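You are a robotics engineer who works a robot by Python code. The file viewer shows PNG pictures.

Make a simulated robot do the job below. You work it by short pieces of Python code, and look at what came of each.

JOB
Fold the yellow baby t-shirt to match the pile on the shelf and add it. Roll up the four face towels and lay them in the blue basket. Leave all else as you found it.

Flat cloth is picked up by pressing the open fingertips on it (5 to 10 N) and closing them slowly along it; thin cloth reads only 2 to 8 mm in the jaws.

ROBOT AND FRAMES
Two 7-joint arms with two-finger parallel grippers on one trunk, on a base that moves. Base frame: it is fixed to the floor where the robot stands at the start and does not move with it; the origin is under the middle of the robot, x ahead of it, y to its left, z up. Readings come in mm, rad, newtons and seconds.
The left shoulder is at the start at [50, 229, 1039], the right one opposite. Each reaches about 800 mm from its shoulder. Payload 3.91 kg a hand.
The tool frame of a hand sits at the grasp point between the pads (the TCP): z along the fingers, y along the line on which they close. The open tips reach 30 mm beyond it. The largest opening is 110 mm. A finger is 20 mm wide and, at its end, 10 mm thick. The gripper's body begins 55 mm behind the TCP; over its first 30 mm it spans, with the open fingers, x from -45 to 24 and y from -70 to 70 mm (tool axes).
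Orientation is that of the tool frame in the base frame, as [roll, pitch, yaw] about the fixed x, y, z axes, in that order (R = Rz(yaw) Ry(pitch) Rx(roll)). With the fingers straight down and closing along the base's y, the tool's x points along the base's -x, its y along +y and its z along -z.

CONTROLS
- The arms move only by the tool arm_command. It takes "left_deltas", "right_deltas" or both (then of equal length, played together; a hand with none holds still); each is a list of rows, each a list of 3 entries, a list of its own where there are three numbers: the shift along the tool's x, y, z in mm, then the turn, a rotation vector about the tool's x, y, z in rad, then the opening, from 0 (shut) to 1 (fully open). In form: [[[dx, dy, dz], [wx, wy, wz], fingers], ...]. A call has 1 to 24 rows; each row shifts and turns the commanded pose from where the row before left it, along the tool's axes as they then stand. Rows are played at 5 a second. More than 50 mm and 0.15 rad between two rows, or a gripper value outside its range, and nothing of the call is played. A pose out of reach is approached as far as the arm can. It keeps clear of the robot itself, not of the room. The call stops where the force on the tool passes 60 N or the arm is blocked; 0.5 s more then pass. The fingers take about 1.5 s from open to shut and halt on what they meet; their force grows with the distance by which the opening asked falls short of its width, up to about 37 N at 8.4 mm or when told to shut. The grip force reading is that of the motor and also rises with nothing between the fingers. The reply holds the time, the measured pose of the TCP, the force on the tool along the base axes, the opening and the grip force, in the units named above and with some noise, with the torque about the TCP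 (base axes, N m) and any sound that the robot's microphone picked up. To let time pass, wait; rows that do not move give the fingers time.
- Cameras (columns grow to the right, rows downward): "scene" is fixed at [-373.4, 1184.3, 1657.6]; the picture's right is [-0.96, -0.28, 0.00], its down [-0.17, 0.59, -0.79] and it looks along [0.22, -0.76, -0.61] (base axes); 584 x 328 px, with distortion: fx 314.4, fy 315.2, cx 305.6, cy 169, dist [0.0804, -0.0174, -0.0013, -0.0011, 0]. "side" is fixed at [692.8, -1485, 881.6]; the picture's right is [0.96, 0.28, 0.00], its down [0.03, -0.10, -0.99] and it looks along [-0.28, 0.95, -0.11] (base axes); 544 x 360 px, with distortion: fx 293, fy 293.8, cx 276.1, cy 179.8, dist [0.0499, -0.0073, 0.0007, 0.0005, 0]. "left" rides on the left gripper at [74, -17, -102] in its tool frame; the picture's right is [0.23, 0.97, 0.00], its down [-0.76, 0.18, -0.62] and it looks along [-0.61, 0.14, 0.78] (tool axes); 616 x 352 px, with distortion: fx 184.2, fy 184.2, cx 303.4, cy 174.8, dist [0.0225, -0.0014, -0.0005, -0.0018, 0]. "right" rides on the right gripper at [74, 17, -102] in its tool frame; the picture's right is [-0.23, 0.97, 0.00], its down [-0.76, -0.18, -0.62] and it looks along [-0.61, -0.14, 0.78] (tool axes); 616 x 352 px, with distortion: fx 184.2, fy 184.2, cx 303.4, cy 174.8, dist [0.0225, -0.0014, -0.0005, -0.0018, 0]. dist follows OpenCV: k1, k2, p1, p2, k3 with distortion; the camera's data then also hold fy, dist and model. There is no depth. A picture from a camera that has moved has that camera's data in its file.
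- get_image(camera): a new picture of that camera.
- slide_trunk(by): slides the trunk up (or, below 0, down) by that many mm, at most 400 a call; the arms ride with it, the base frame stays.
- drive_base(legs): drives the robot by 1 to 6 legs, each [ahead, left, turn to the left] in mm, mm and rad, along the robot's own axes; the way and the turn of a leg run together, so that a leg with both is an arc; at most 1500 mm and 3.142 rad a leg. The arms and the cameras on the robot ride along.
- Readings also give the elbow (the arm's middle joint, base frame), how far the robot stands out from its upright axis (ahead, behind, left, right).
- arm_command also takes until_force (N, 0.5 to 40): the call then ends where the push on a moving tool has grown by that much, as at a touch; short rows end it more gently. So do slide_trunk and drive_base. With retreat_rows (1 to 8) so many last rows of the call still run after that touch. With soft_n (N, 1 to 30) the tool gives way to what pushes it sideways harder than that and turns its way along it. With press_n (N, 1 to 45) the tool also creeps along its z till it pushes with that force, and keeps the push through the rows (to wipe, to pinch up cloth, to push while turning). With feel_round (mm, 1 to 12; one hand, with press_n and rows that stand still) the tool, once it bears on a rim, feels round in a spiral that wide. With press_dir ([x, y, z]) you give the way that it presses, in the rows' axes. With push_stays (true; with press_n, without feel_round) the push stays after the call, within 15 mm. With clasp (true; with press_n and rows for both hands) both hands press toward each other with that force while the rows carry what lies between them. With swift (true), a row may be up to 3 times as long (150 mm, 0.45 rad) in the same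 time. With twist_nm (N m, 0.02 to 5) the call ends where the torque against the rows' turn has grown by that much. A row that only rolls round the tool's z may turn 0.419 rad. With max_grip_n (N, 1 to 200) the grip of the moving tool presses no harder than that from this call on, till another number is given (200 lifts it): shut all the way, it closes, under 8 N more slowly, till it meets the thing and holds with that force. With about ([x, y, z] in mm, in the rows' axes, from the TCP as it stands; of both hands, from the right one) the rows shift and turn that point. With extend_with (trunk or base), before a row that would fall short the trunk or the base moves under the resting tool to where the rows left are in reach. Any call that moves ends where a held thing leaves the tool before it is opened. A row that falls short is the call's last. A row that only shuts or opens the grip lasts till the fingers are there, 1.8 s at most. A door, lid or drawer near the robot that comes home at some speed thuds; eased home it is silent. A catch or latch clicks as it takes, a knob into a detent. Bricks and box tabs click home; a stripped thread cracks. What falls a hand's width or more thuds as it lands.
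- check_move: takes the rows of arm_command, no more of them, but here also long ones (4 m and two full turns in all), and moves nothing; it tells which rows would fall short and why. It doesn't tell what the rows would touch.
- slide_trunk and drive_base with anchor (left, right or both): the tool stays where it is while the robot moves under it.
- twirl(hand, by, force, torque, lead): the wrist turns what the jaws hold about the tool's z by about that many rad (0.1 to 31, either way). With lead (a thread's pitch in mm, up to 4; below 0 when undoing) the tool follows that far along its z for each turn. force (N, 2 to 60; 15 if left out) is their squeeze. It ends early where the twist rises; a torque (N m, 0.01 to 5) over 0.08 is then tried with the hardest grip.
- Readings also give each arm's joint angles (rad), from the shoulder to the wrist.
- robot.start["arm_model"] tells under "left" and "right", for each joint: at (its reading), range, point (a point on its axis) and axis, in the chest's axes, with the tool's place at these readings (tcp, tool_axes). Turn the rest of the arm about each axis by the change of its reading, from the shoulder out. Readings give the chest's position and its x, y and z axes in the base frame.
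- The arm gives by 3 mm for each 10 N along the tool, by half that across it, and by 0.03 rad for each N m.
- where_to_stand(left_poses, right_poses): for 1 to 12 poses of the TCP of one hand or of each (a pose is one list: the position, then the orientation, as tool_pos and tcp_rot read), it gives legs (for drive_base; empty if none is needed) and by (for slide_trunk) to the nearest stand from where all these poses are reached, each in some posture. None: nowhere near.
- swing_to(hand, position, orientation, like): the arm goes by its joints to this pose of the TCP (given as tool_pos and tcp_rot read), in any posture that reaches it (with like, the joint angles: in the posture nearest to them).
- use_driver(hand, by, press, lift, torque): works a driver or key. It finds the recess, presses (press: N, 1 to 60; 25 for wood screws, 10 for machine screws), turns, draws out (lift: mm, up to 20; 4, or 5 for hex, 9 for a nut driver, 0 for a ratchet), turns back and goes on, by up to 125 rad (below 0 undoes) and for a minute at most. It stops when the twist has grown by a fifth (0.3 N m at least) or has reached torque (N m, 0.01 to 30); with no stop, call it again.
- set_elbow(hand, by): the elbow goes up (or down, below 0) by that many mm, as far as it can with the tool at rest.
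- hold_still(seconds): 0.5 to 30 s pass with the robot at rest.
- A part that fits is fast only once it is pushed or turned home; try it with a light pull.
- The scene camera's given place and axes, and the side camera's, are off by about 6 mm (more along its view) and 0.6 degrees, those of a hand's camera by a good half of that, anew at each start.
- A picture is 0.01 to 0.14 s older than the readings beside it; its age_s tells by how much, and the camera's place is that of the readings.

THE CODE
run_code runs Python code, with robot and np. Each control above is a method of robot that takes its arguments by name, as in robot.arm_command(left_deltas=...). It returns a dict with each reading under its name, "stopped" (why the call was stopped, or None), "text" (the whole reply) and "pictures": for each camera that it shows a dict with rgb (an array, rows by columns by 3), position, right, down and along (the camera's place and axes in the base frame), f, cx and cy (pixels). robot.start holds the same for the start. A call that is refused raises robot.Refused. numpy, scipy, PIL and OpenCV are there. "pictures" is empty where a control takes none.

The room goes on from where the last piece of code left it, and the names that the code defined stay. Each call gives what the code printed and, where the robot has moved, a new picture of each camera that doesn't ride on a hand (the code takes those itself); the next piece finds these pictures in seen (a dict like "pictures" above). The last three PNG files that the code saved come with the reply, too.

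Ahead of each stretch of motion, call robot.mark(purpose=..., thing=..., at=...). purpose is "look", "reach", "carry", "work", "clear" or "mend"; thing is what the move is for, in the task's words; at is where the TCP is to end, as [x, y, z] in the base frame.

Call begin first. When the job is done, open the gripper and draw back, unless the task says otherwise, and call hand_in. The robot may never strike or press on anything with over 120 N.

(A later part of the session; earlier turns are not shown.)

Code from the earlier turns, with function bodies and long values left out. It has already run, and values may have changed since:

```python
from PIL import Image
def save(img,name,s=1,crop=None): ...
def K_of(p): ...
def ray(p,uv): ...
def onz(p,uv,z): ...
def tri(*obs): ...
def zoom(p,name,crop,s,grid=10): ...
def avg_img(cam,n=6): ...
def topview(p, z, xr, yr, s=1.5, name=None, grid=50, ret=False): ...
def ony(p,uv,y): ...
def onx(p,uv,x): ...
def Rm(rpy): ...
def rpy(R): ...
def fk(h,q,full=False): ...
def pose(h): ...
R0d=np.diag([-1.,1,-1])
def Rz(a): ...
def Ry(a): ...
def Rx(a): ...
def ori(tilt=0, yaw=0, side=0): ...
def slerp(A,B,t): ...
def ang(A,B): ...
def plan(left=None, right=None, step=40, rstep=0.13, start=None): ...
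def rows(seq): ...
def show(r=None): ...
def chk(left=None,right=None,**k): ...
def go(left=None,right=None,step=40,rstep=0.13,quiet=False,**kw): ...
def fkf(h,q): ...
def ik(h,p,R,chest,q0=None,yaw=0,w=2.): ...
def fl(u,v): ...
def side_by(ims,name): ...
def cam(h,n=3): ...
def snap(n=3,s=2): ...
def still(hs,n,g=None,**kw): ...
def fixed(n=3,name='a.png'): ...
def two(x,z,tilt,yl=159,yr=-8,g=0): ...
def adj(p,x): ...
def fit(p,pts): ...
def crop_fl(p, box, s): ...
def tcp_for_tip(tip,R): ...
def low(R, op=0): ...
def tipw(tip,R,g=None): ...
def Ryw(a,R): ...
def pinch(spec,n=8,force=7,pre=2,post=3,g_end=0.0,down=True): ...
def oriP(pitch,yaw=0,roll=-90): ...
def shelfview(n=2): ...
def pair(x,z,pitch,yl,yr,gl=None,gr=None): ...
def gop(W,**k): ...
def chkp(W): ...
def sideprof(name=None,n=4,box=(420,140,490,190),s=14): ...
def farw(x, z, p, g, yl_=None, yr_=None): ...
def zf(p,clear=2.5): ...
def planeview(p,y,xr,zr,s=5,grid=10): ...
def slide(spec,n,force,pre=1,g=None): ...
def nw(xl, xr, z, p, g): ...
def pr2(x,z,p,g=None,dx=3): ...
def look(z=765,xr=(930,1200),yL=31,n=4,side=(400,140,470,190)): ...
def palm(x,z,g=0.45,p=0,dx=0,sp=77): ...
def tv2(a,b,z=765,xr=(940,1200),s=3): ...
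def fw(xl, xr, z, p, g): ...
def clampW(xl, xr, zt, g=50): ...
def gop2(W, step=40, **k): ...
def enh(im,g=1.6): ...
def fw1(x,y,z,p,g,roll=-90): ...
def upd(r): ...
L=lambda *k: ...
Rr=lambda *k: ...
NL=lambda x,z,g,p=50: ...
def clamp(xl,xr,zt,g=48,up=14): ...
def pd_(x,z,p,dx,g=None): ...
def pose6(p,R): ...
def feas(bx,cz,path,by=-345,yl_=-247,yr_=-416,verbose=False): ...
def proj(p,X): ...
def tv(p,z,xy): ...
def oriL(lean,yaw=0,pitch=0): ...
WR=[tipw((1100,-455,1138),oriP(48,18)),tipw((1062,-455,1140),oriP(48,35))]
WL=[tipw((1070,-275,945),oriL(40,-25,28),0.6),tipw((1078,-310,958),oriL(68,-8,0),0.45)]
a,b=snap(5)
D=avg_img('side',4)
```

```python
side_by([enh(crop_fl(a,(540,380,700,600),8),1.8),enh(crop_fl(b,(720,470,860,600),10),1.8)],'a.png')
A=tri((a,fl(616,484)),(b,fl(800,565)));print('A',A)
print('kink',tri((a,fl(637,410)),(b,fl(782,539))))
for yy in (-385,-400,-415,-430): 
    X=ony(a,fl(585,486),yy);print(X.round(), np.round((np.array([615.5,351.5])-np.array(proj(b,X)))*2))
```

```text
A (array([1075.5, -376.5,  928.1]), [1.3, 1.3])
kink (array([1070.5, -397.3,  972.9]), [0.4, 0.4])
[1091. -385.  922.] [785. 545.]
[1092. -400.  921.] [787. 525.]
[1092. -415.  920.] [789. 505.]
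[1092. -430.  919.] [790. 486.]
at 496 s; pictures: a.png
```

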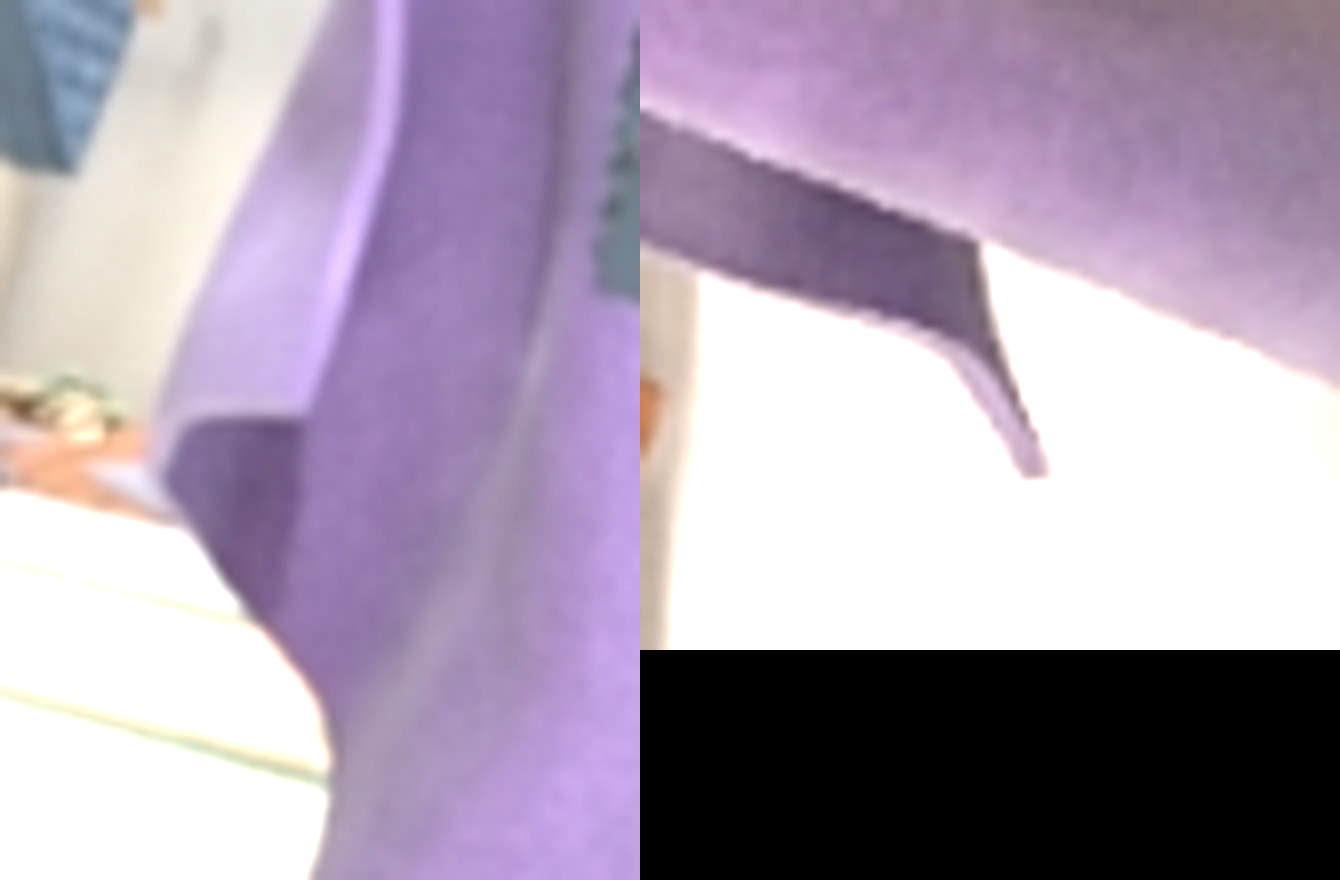

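```python
R=oriL(70,3,0)
go(left=[tipw((1078,-362,947),R,38/110),tipw((1080,-401,933),R,34/110)],step=[20,12],quiet=True)
still(['left'],1,0.0);show()
a,b=snap(3)
```

```text
l [1078.4 -372.7  943.7] z [0.05, -0.94, -0.35] F [-0.2, -0.5, 0.7] open 2.6 gf 37.1 elb [876.0, 36.0, 1031.9] q [1.27, 0.62, -1.46, 1.57, 2.37, -0.63, -1.16]
r [1044.2 -467.5 1159.6] z [0.61, 0.43, -0.67] F [0.1, 0.1, -0.1] open 2.6 gf 36.5 elb [782.0, -809.8, 1254.2] q [2.34, 0.86, -1.86, 2.03, -1.47, 0.92, -0.92]
t 498.6 stopped None base [571.8, -359.7, -0.005] chest [573.1, -358.0, 1106.8]
at 500 s; pictures: scene, side, l.png, r.png
```

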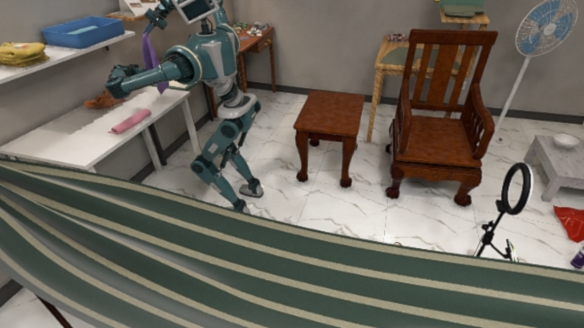

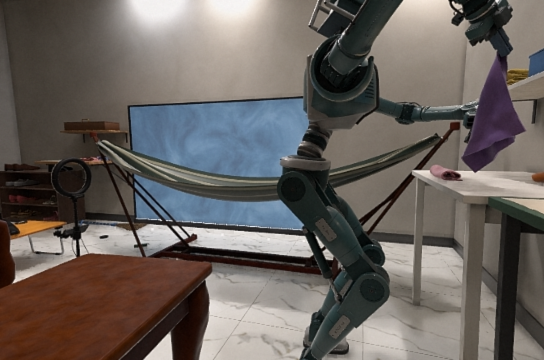

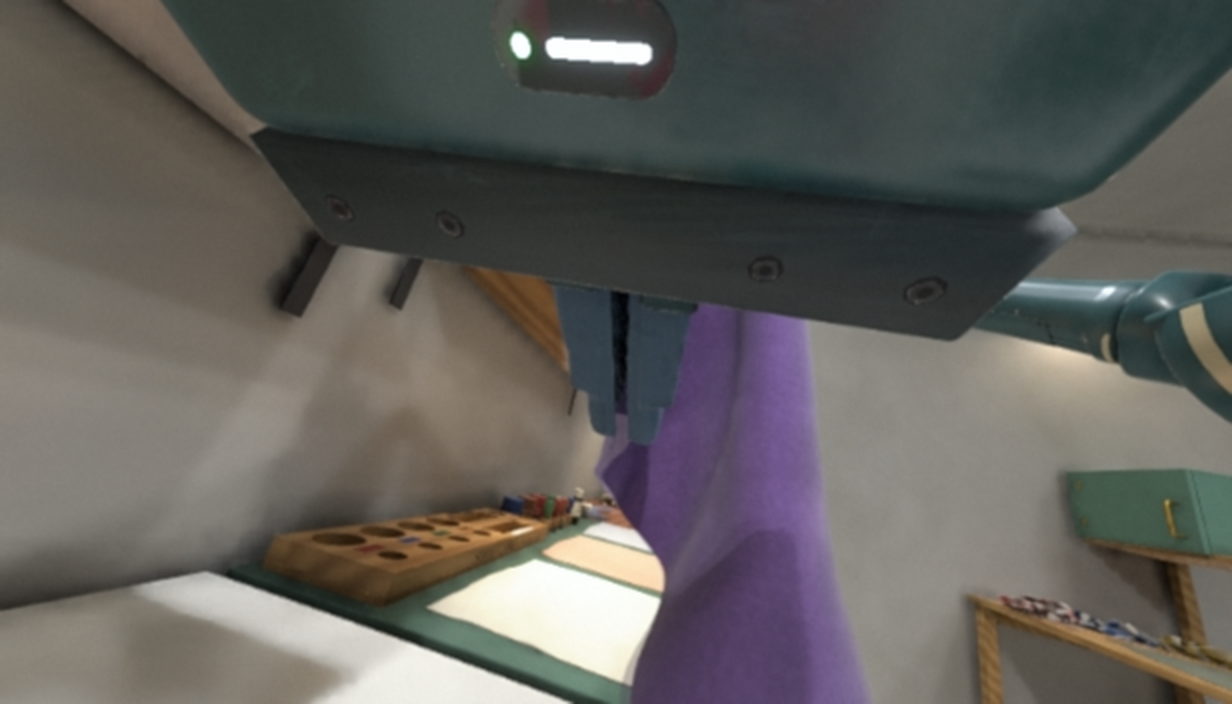

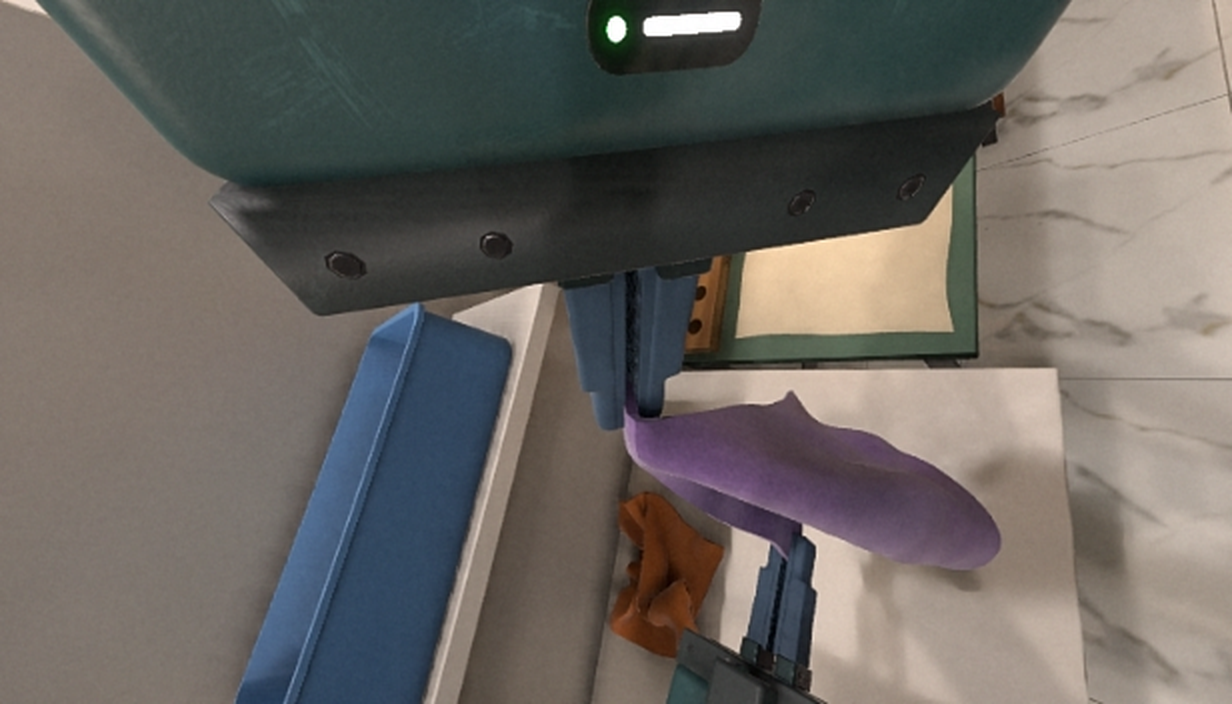

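```python
WL=[];WR=[]
for t in (0.33,0.66,1.0):
    th=np.radians(75*(1-t));mid=np.array([1071,-428,1036])*(1-t)+np.array([1170,-374,1030])*t
    d=np.array([9*(1-t)-3.5*t,108*np.cos(th),-108*np.sin(th)])
    WL.append(tipw(mid+d,slerp(oriL(70,3,0),oriP(52),t)));WR.append(tipw(mid-d,slerp(oriP(48,35),oriP(52),t)))
chk(left=WL,right=WR)
robot.mark(purpose="work",thing="purple face towel",at=WL[-1][0].round().tolist())
go(left=WL,right=WR,step=22,rstep=0.11)
```

```text
every row is in reach
left rows 15 err [0.2 0.4 0.5] ang 0.007
right rows 15 err [-1.   0.1 -0.6] ang 0.002
l [1143.1 -265.6 1049. ] z [0.79, -0.0, -0.62] F [0.3, -1.0, 0.7] open 2.6 gf 36.8 elb [862.0, -14.9, 1270.1] q [2.21, 0.43, -2.15, 1.85, 1.07, -1.01, 0.08]
r [1148.9 -481.9 1047.9] z [0.79, 0.0, -0.62] F [-0.4, 1.5, 0.0] open 2.6 gf 37.4 elb [859.1, -736.9, 1241.8] q [2.13, 0.56, -2.07, 1.87, -2.12, 1.05, -0.04]
t 503.4 stopped None base [571.8, -359.7, -0.005] chest [573.3, -357.9, 1106.2]
at 504 s; pictures: scene, side
```

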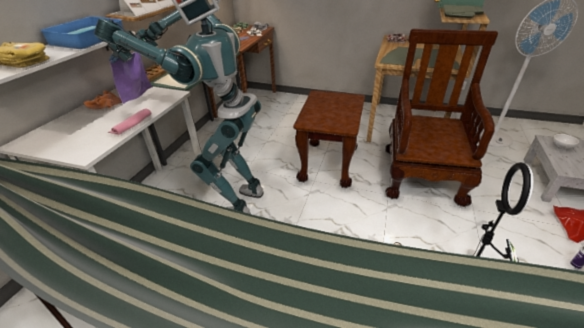

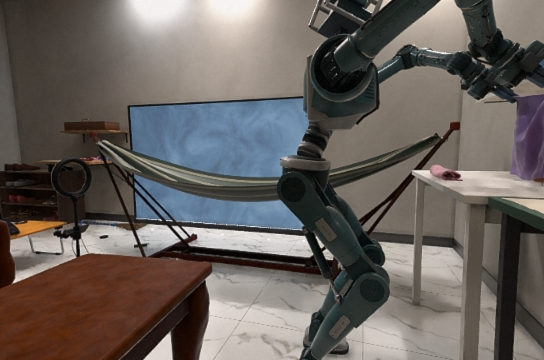

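```python
a,b=snap(3)
S,D=fixed(3,'a.png')
```

```text
at 506 s; pictures: l.png, r.png, a.png
```

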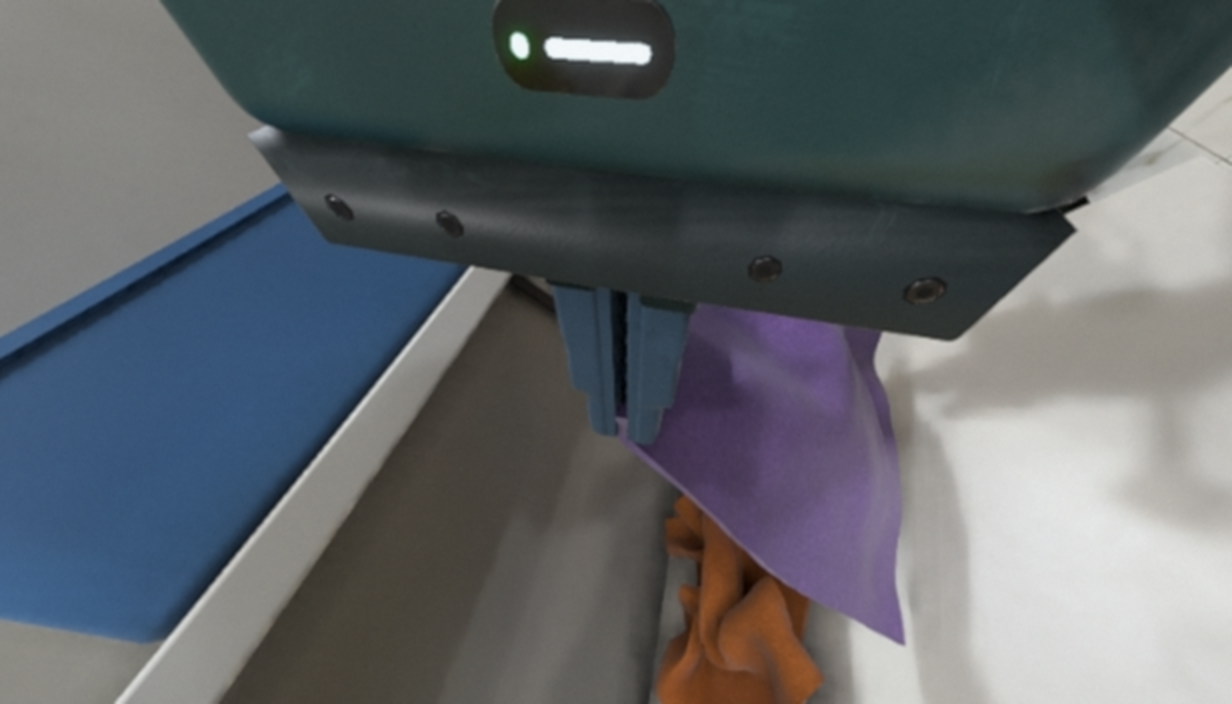

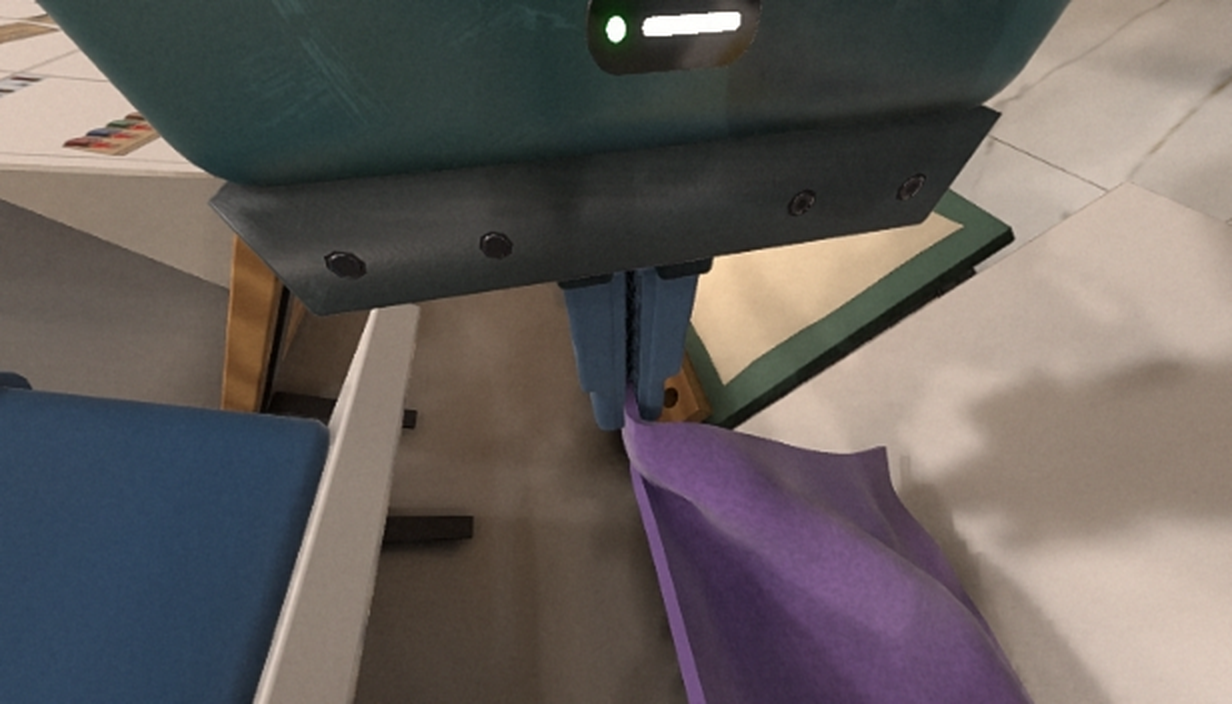

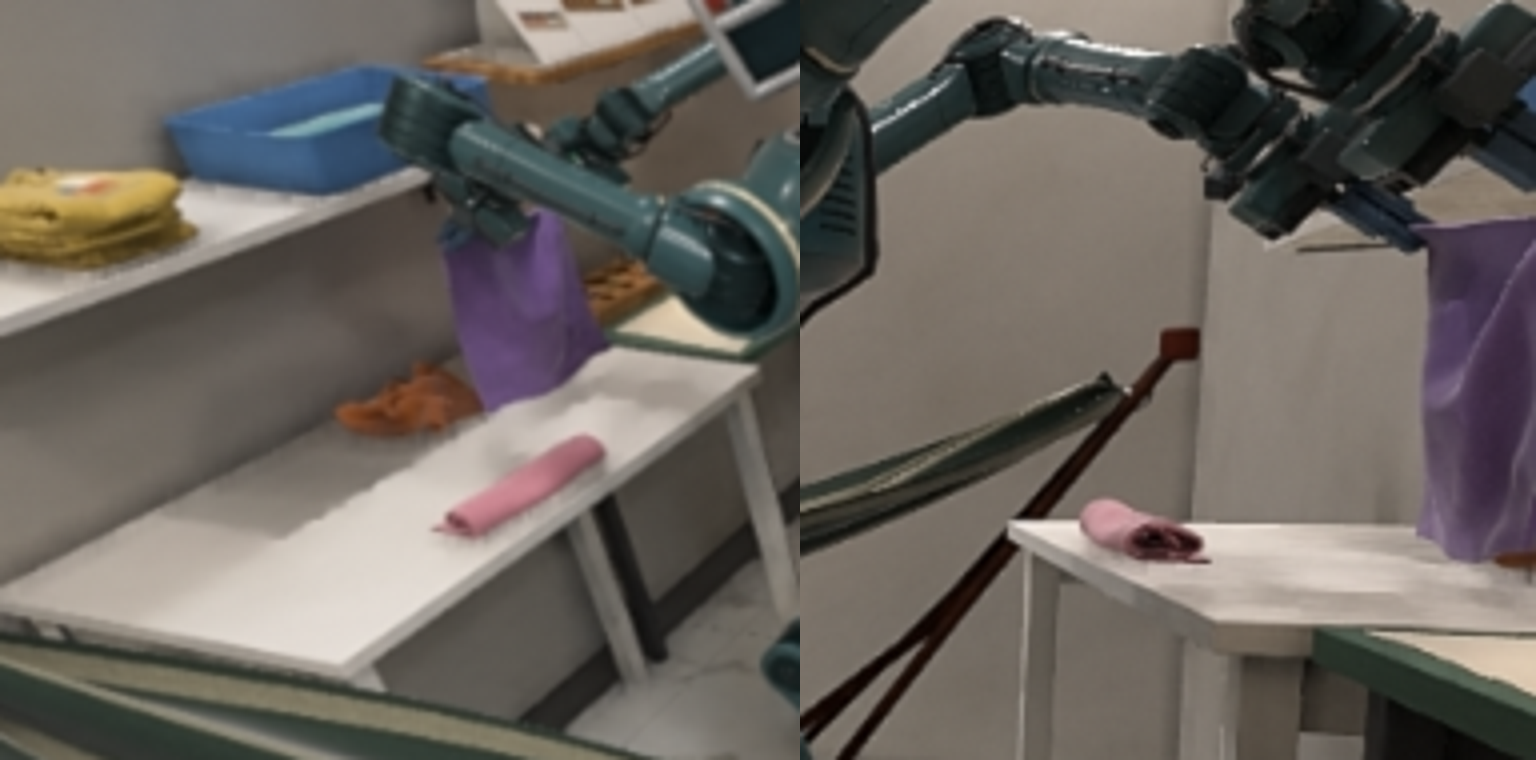

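```python
yl,yr=-266,-482
W=[pr2(1203,1012,54,dx=6),pr2(1190,985,54,dx=6),pr2(1142,932,50,dx=6),pr2(1075,872,46,dx=7),pr2(1010,815,42,dx=7),pr2(957,772,40,dx=8)]
chkp(W)
robot.mark(purpose="work",thing="purple face towel",at=W[-1][0][0].round().tolist())
gop(W,step=[14,16,26,30,30,24])
a,b=snap(3)
side_by([topview(a,757,(930,1240),(-390,-200),s=2.6,grid=20),topview(b,757,(930,1240),(-540,-350),s=2.6,grid=20)],'r.png')
enh(sideprof(None,6,box=(435,160,544,205),s=11)).save('a.png')
```

```text
every row is in reach
left rows 17 err [-0.1  1.6 -0.7] ang 0.009
right rows 17 err [-0.3 -0.9 -0.4] ang 0.006
l [ 937.6 -264.4  794.3] z [0.65, 0.0, -0.76] F [-0.4, -0.8, 0.9] open 2.6 gf 36.6 elb [914.2, -20.0, 1083.9] q [1.54, 0.41, -2.24, 2.29, 0.43, -1.48, 0.63]
r [ 945.4 -482.9  794.6] z [0.64, -0.0, -0.77] F [0.0, 0.9, 0.7] open 2.6 gf 36.5 elb [901.9, -723.1, 1101.9] q [1.61, 0.5, -2.32, 2.32, -2.75, 1.39, 0.62]
t 510.0 stopped None base [571.8, -359.7, -0.005] chest [573.1, -358.0, 1105.6]
at 510 s; pictures: scene, side, l.png, r.png, a.png
```

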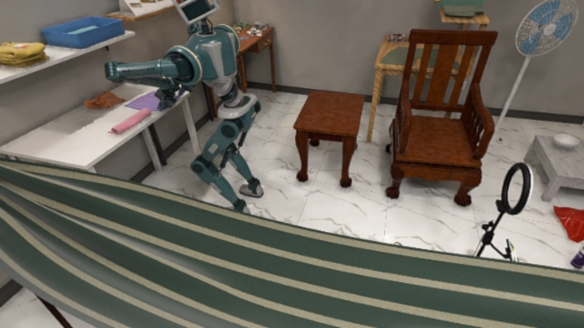

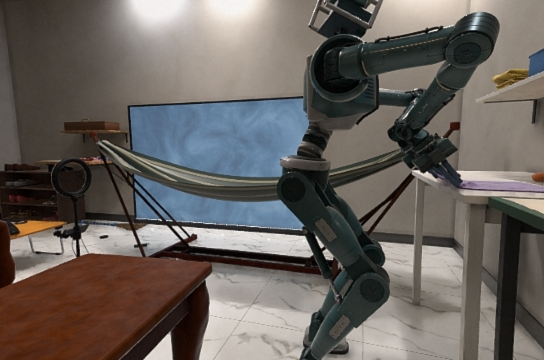

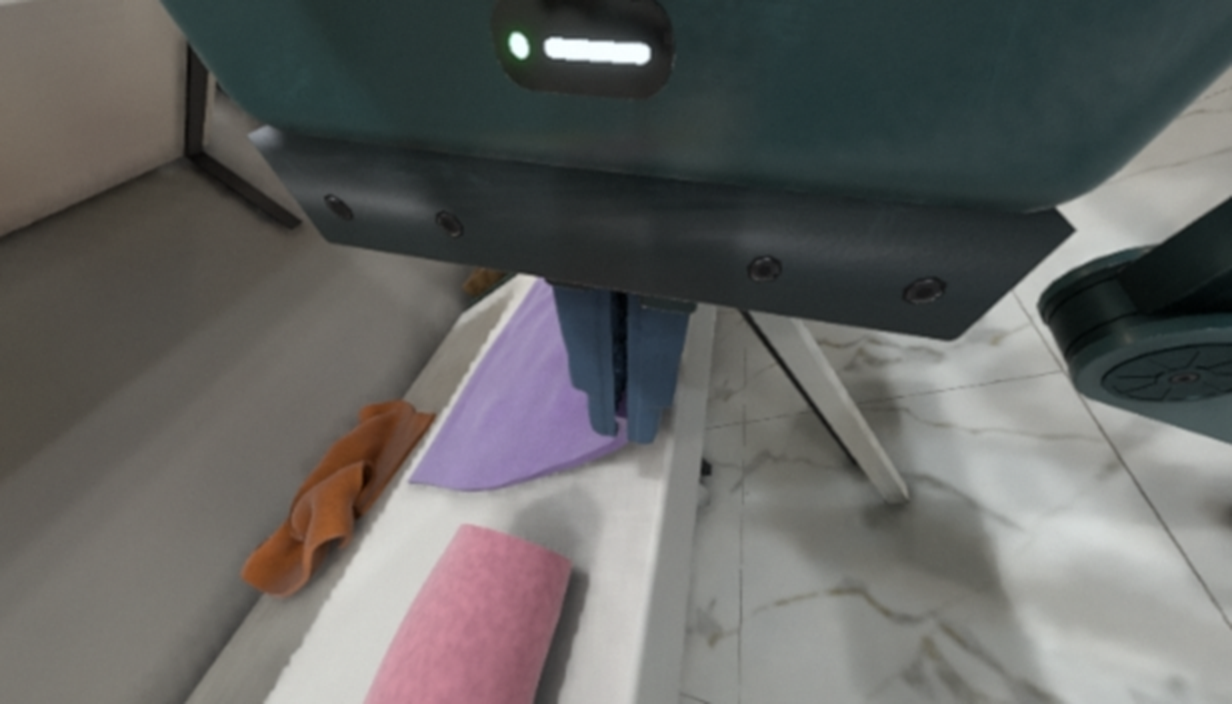

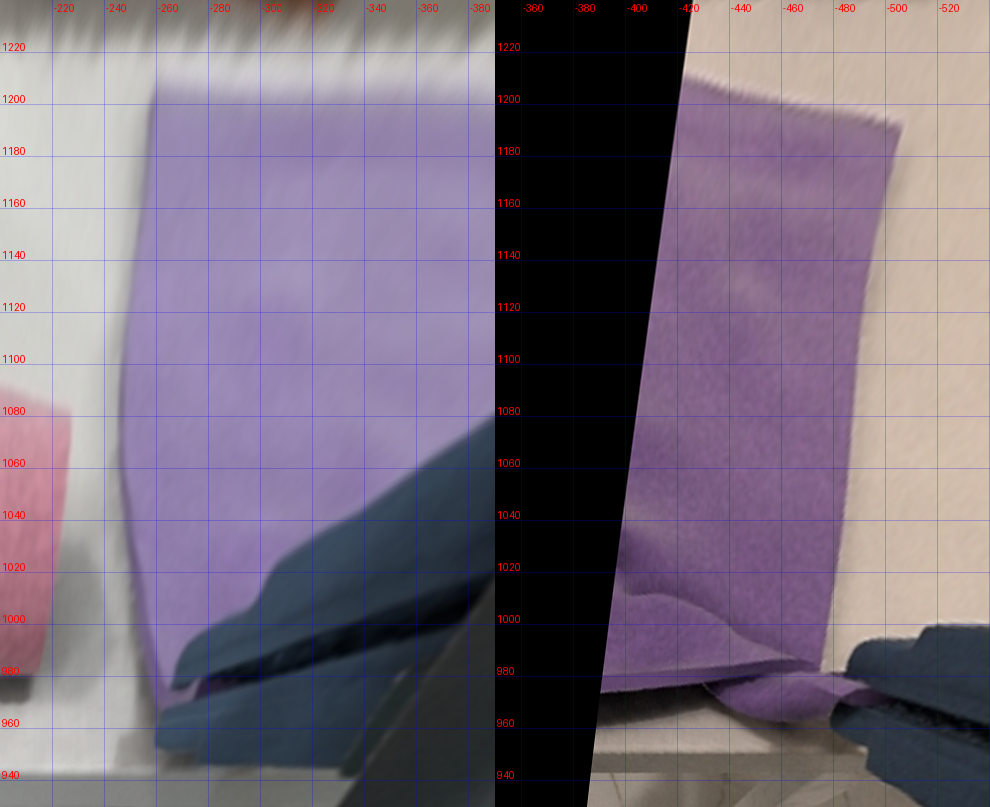

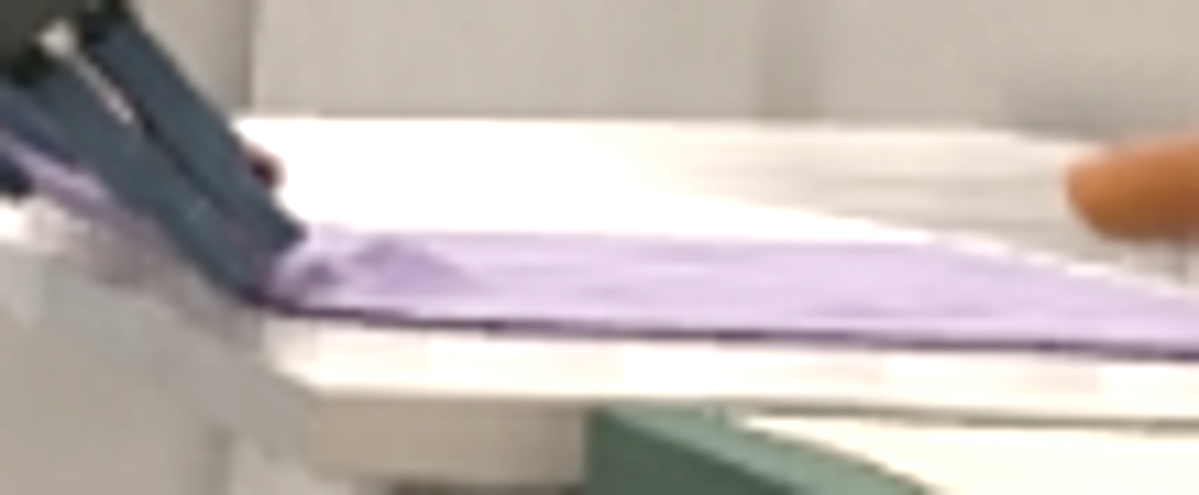

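```python
b=cam('right',6)
enh(crop_fl(b,(440,330,800,704),5),1.8).save('r.png')
```

```text
at 510 s; pictures: r.png
```

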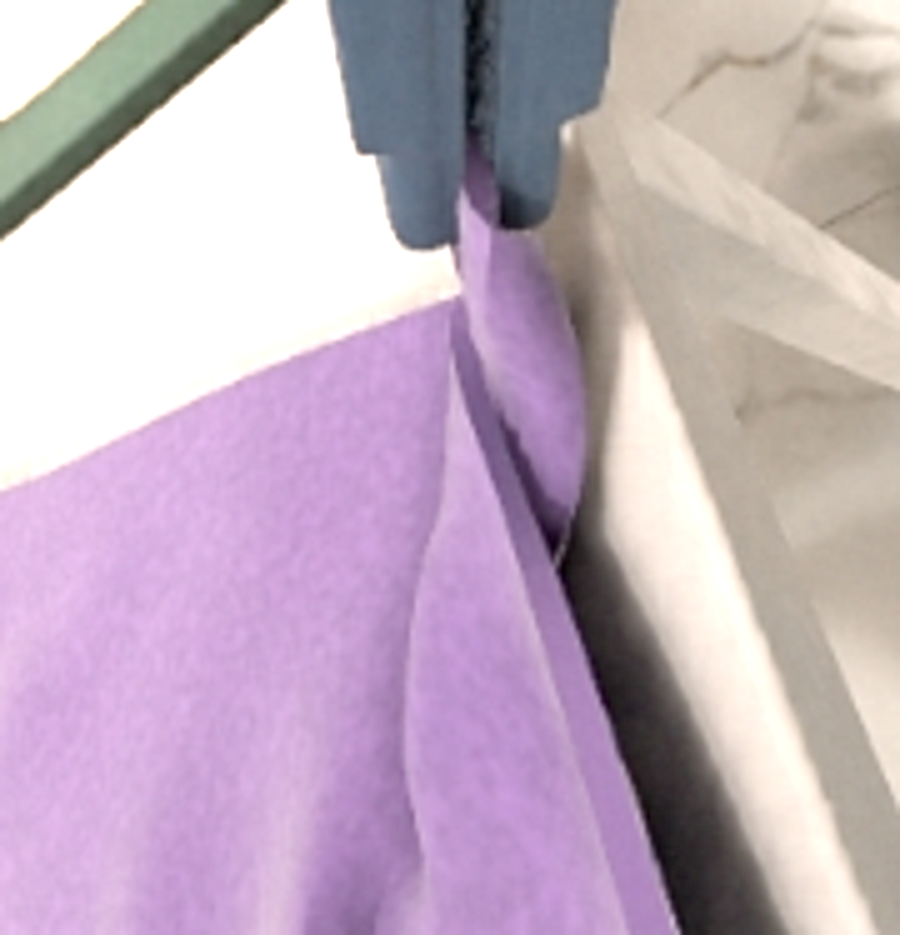

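```python
W=[nw(948,956,771,38,22),nw(932,940,778,32,30),pr2(965,818,22,g=0.36,dx=7)]
yl,yr=-291,-474
W+=[pr2(1172,798,0,g=0.42,dx=0)]
chkp(W)
robot.mark(purpose="reach",thing="purple face towel",at=W[-1][0][0].round().tolist())
gop(W,step=[6,10,20,35])
a,b=snap(4)
side_by([topview(a,757,(1120,1240),(-370,-240),s=5,grid=10),topview(b,757,(1120,1240),(-530,-400),s=5,grid=10)],'a.png')
```

```text
every row is in reach
left rows 14 err [ 0.1  0.2 -1. ] ang 0.005
right rows 14 err [ 0.4 -0.6 -0.2] ang 0.005
l [1172.1 -290.8  827. ] z [-0.0, -0.0, -1.0] F [0.1, 0.6, 0.4] open 46.0 gf 0.0 elb [932.9, -120.1, 1082.9] q [1.51, 0.09, -1.83, 0.79, 1.72, -1.34, -0.89]
r [1172.4 -474.6  827.8] z [-0.0, -0.0, -1.0] F [-0.2, 0.1, 0.5] open 47.3 gf 0.1 elb [930.3, -630.9, 1102.0] q [1.58, 0.2, -1.97, 0.88, -1.3, 1.27, -0.93]
t 513.5 stopped None base [571.8, -359.7, -0.005] chest [573.6, -358.1, 1106.6]
at 514 s; pictures: scene, side, l.png, r.png, a.png
```

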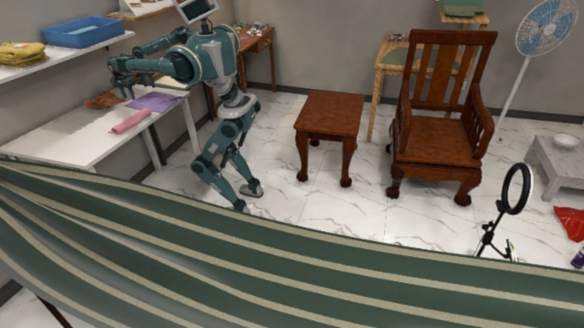

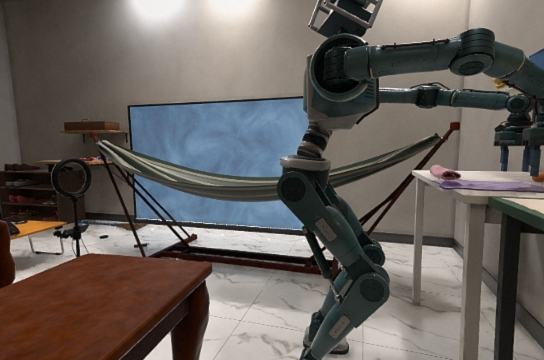

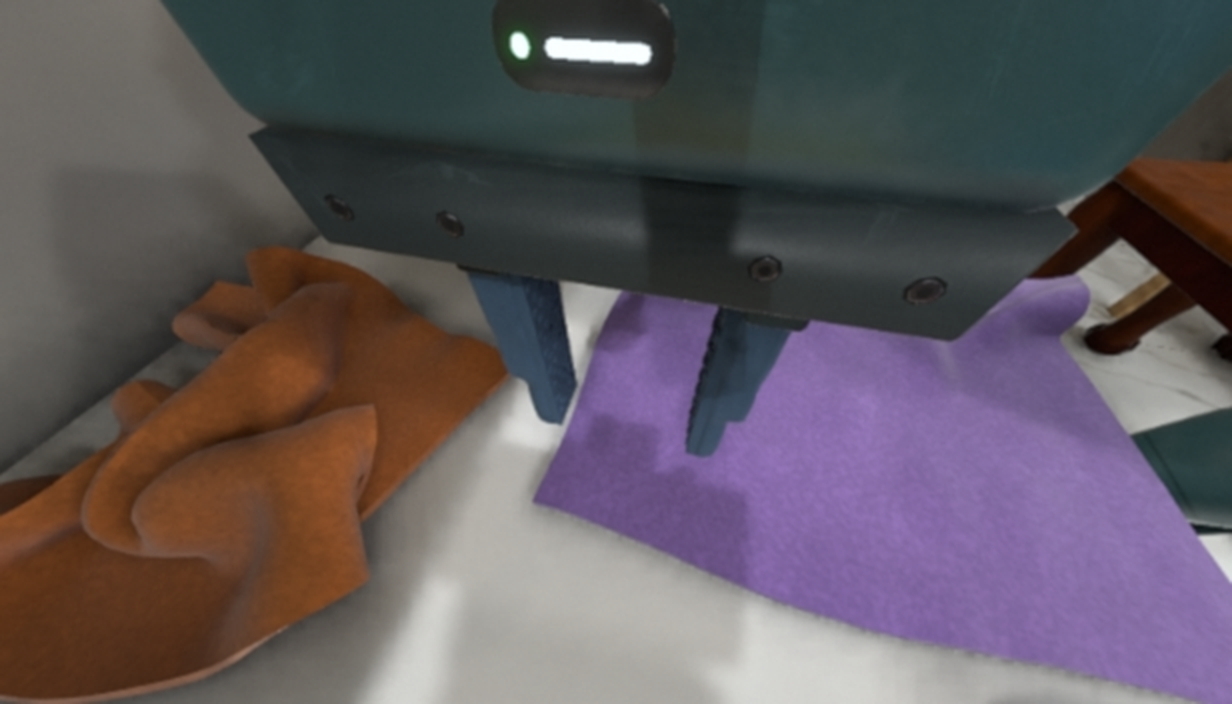

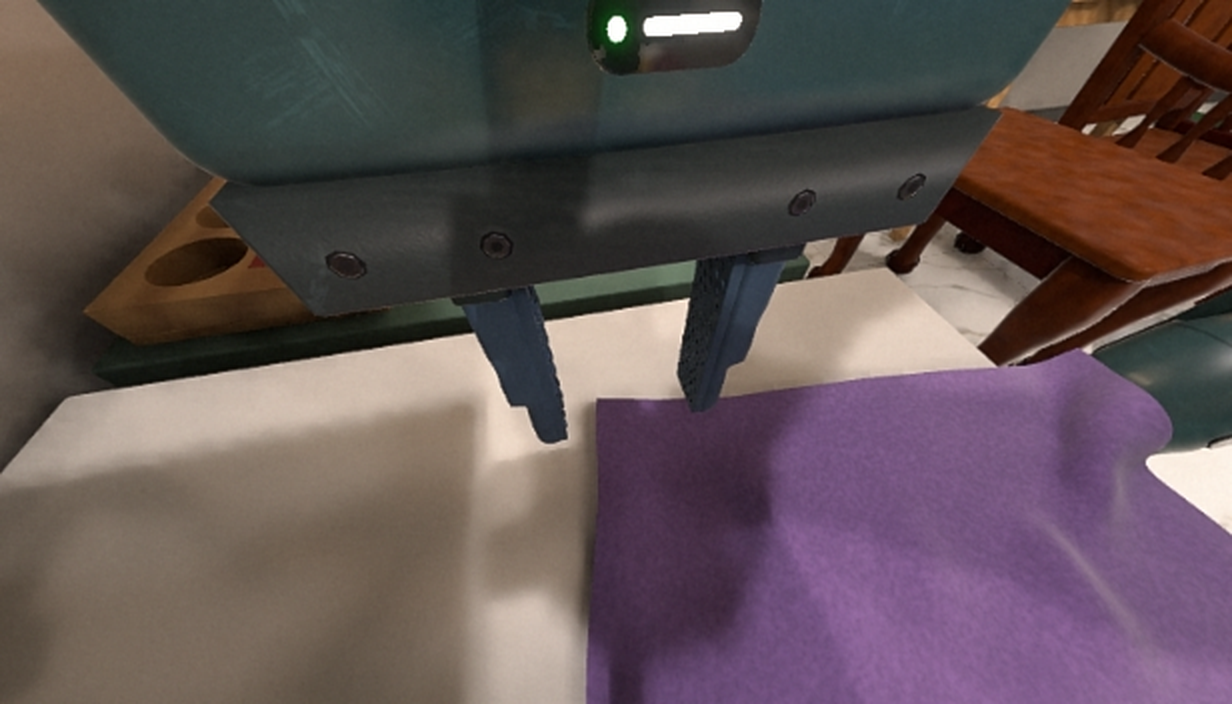

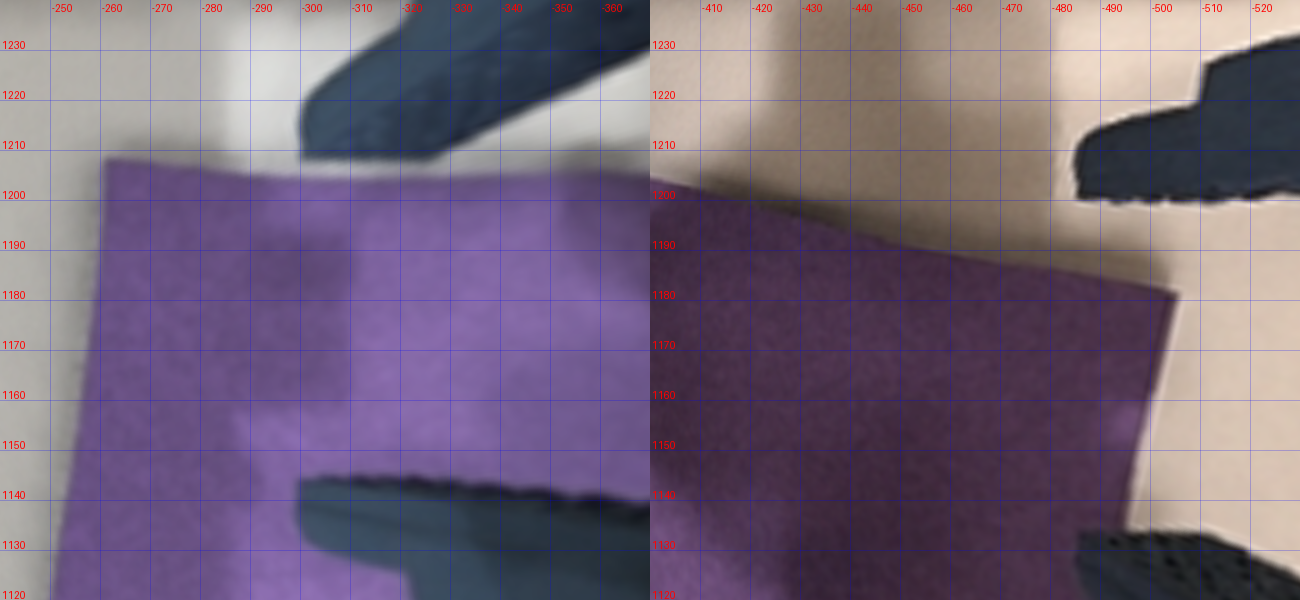

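```python
L=[tipw((1177.5,-290,760),oriP(0,-4),0.42)];Rr=[tipw((1160,-468,760),oriP(0,-11),0.42)]
go(left=L,right=Rr,step=14,quiet=True)
for h,w in (('left',L),('right',Rr)): print(pose(h)[0]-w[0][0])
pinch({'left':0,'right':0},n=5,force=7)
a,b=snap(3)
```

```text
[0.5 0.1 0.6]
[0.6 0.4 0. ]
l [1177.  -290.5  787.7] z [0.0, 0.0, -1.0] F [-0.1, 0.8, 6.9] open 4.4 gf 24.9 elb [929.9, -138.9, 1055.8] q [1.42, 0.03, -1.83, 0.65, 1.69, -1.3, -1.02]
r [1160.6 -467.5  788. ] z [0.01, 0.0, -1.0] F [-1.8, 0.0, 7.0] open 7.7 gf 4.4 elb [930.1, -630.0, 1082.9] q [1.52, 0.19, -2.0, 0.91, -1.33, 1.19, -0.7]
t 522.7 stopped None base [571.8, -359.7, -0.005] chest [572.1, -357.8, 1107.0]
at 523 s; pictures: scene, side, l.png, r.png
```

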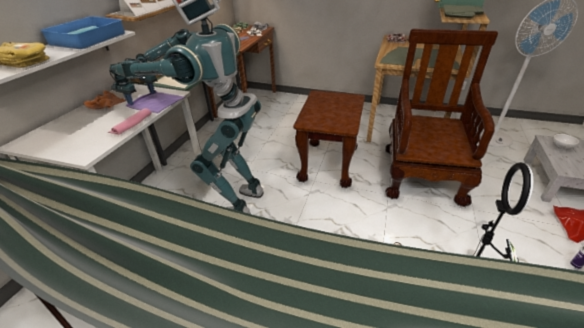

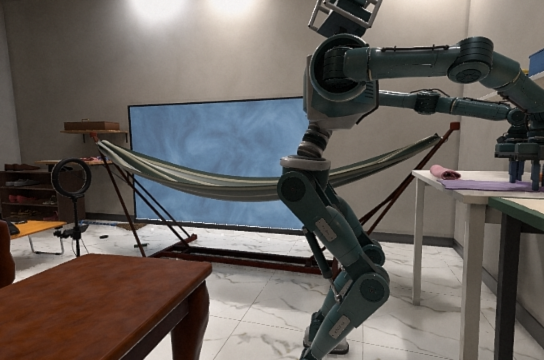

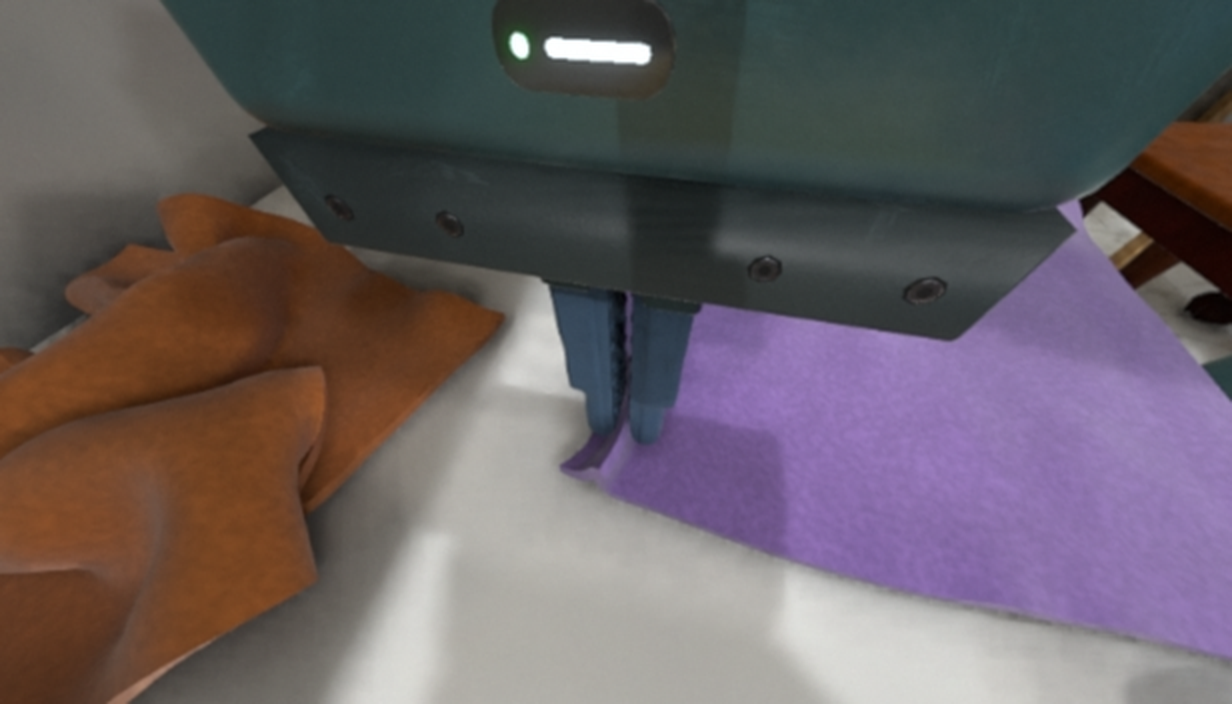

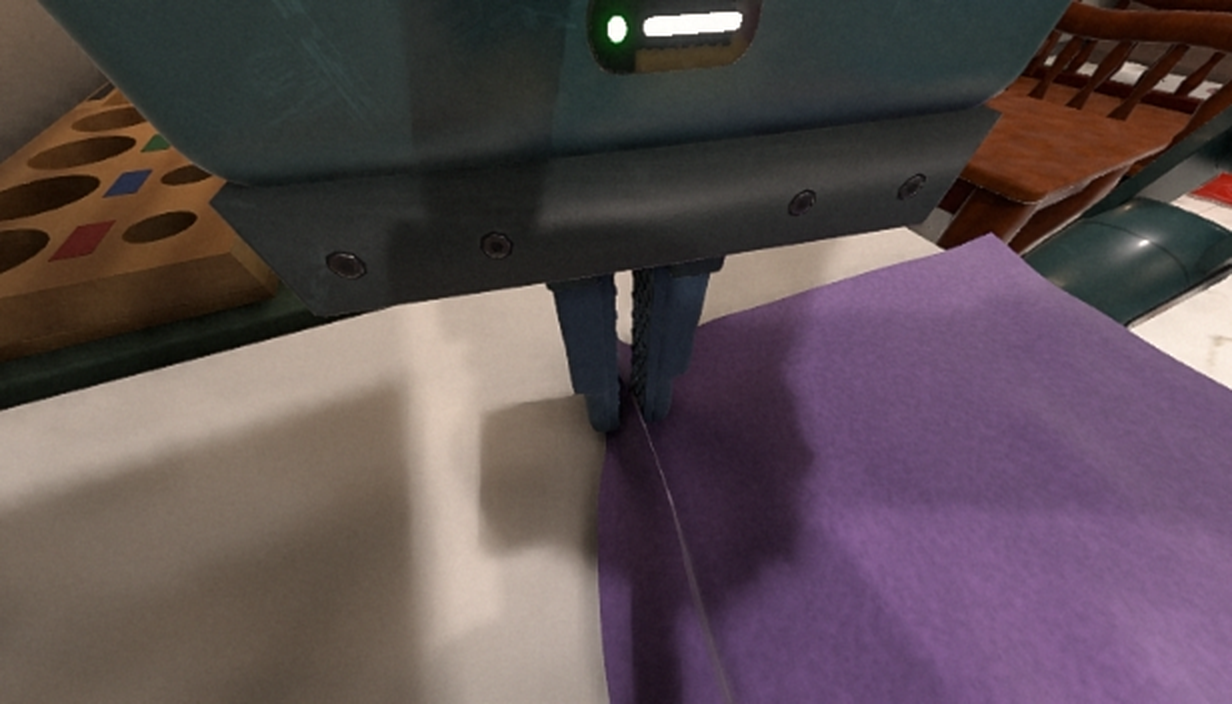

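```python
r=robot.get_image(camera='right')
print({k:v for k,v in r.items() if k not in('pictures','text')})
b=cam('right',6)
enh(crop_fl(b,(540,320,740,520),9),2.2).save('r.png')
```

```text
{'stopped': None, 'taken': ''}
at 523 s; pictures: r.png
```

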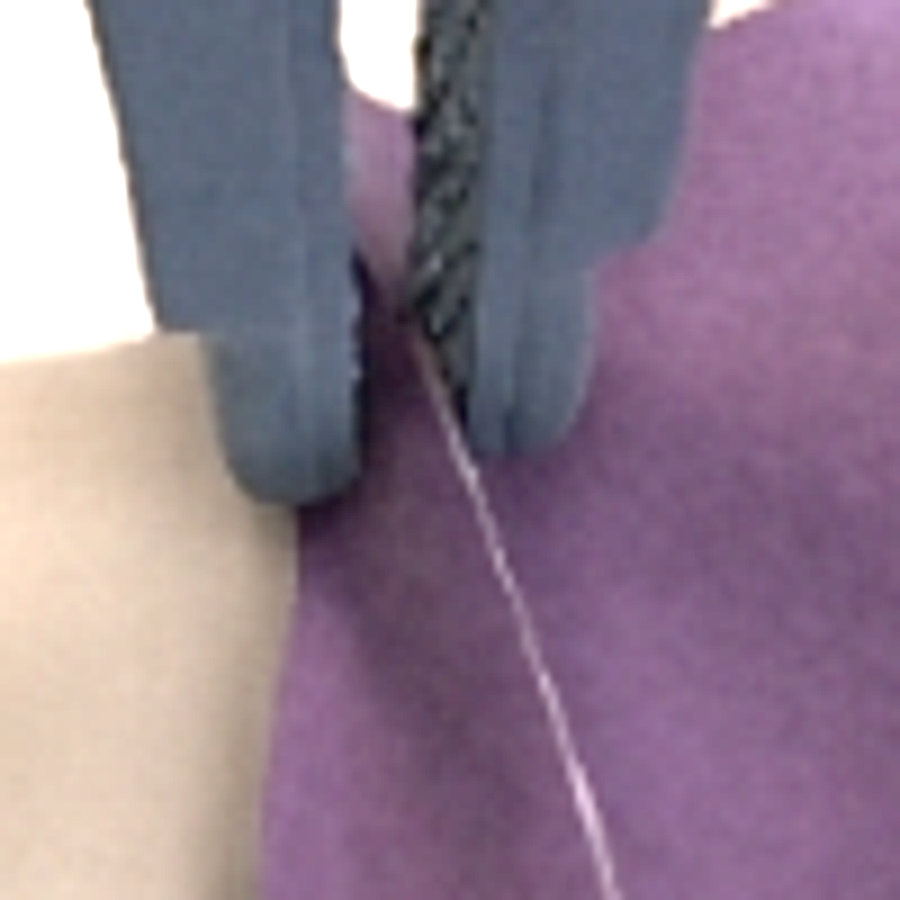

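```python
still(['right'],2,0.0);show()
b=cam('right',4)
enh(crop_fl(b,(540,320,740,520),9),2.2).save('r.png')
```

```text
l [1177.  -290.5  787.7] z [0.0, 0.0, -1.0] F [-0.4, 1.1, 7.2] open 4.4 gf 25.4 elb [929.9, -138.9, 1055.8] q [1.42, 0.03, -1.83, 0.65, 1.69, -1.3, -1.02]
r [1160.6 -467.5  788. ] z [0.01, 0.0, -1.0] F [-1.9, 0.2, 7.0] open 7.7 gf 4.3 elb [930.1, -630.0, 1082.9] q [1.52, 0.19, -2.0, 0.91, -1.33, 1.19, -0.7]
t 523.2 stopped None base [571.8, -359.7, -0.005] chest [572.1, -357.8, 1107.0]
at 523 s; pictures: scene, side, r.png
```

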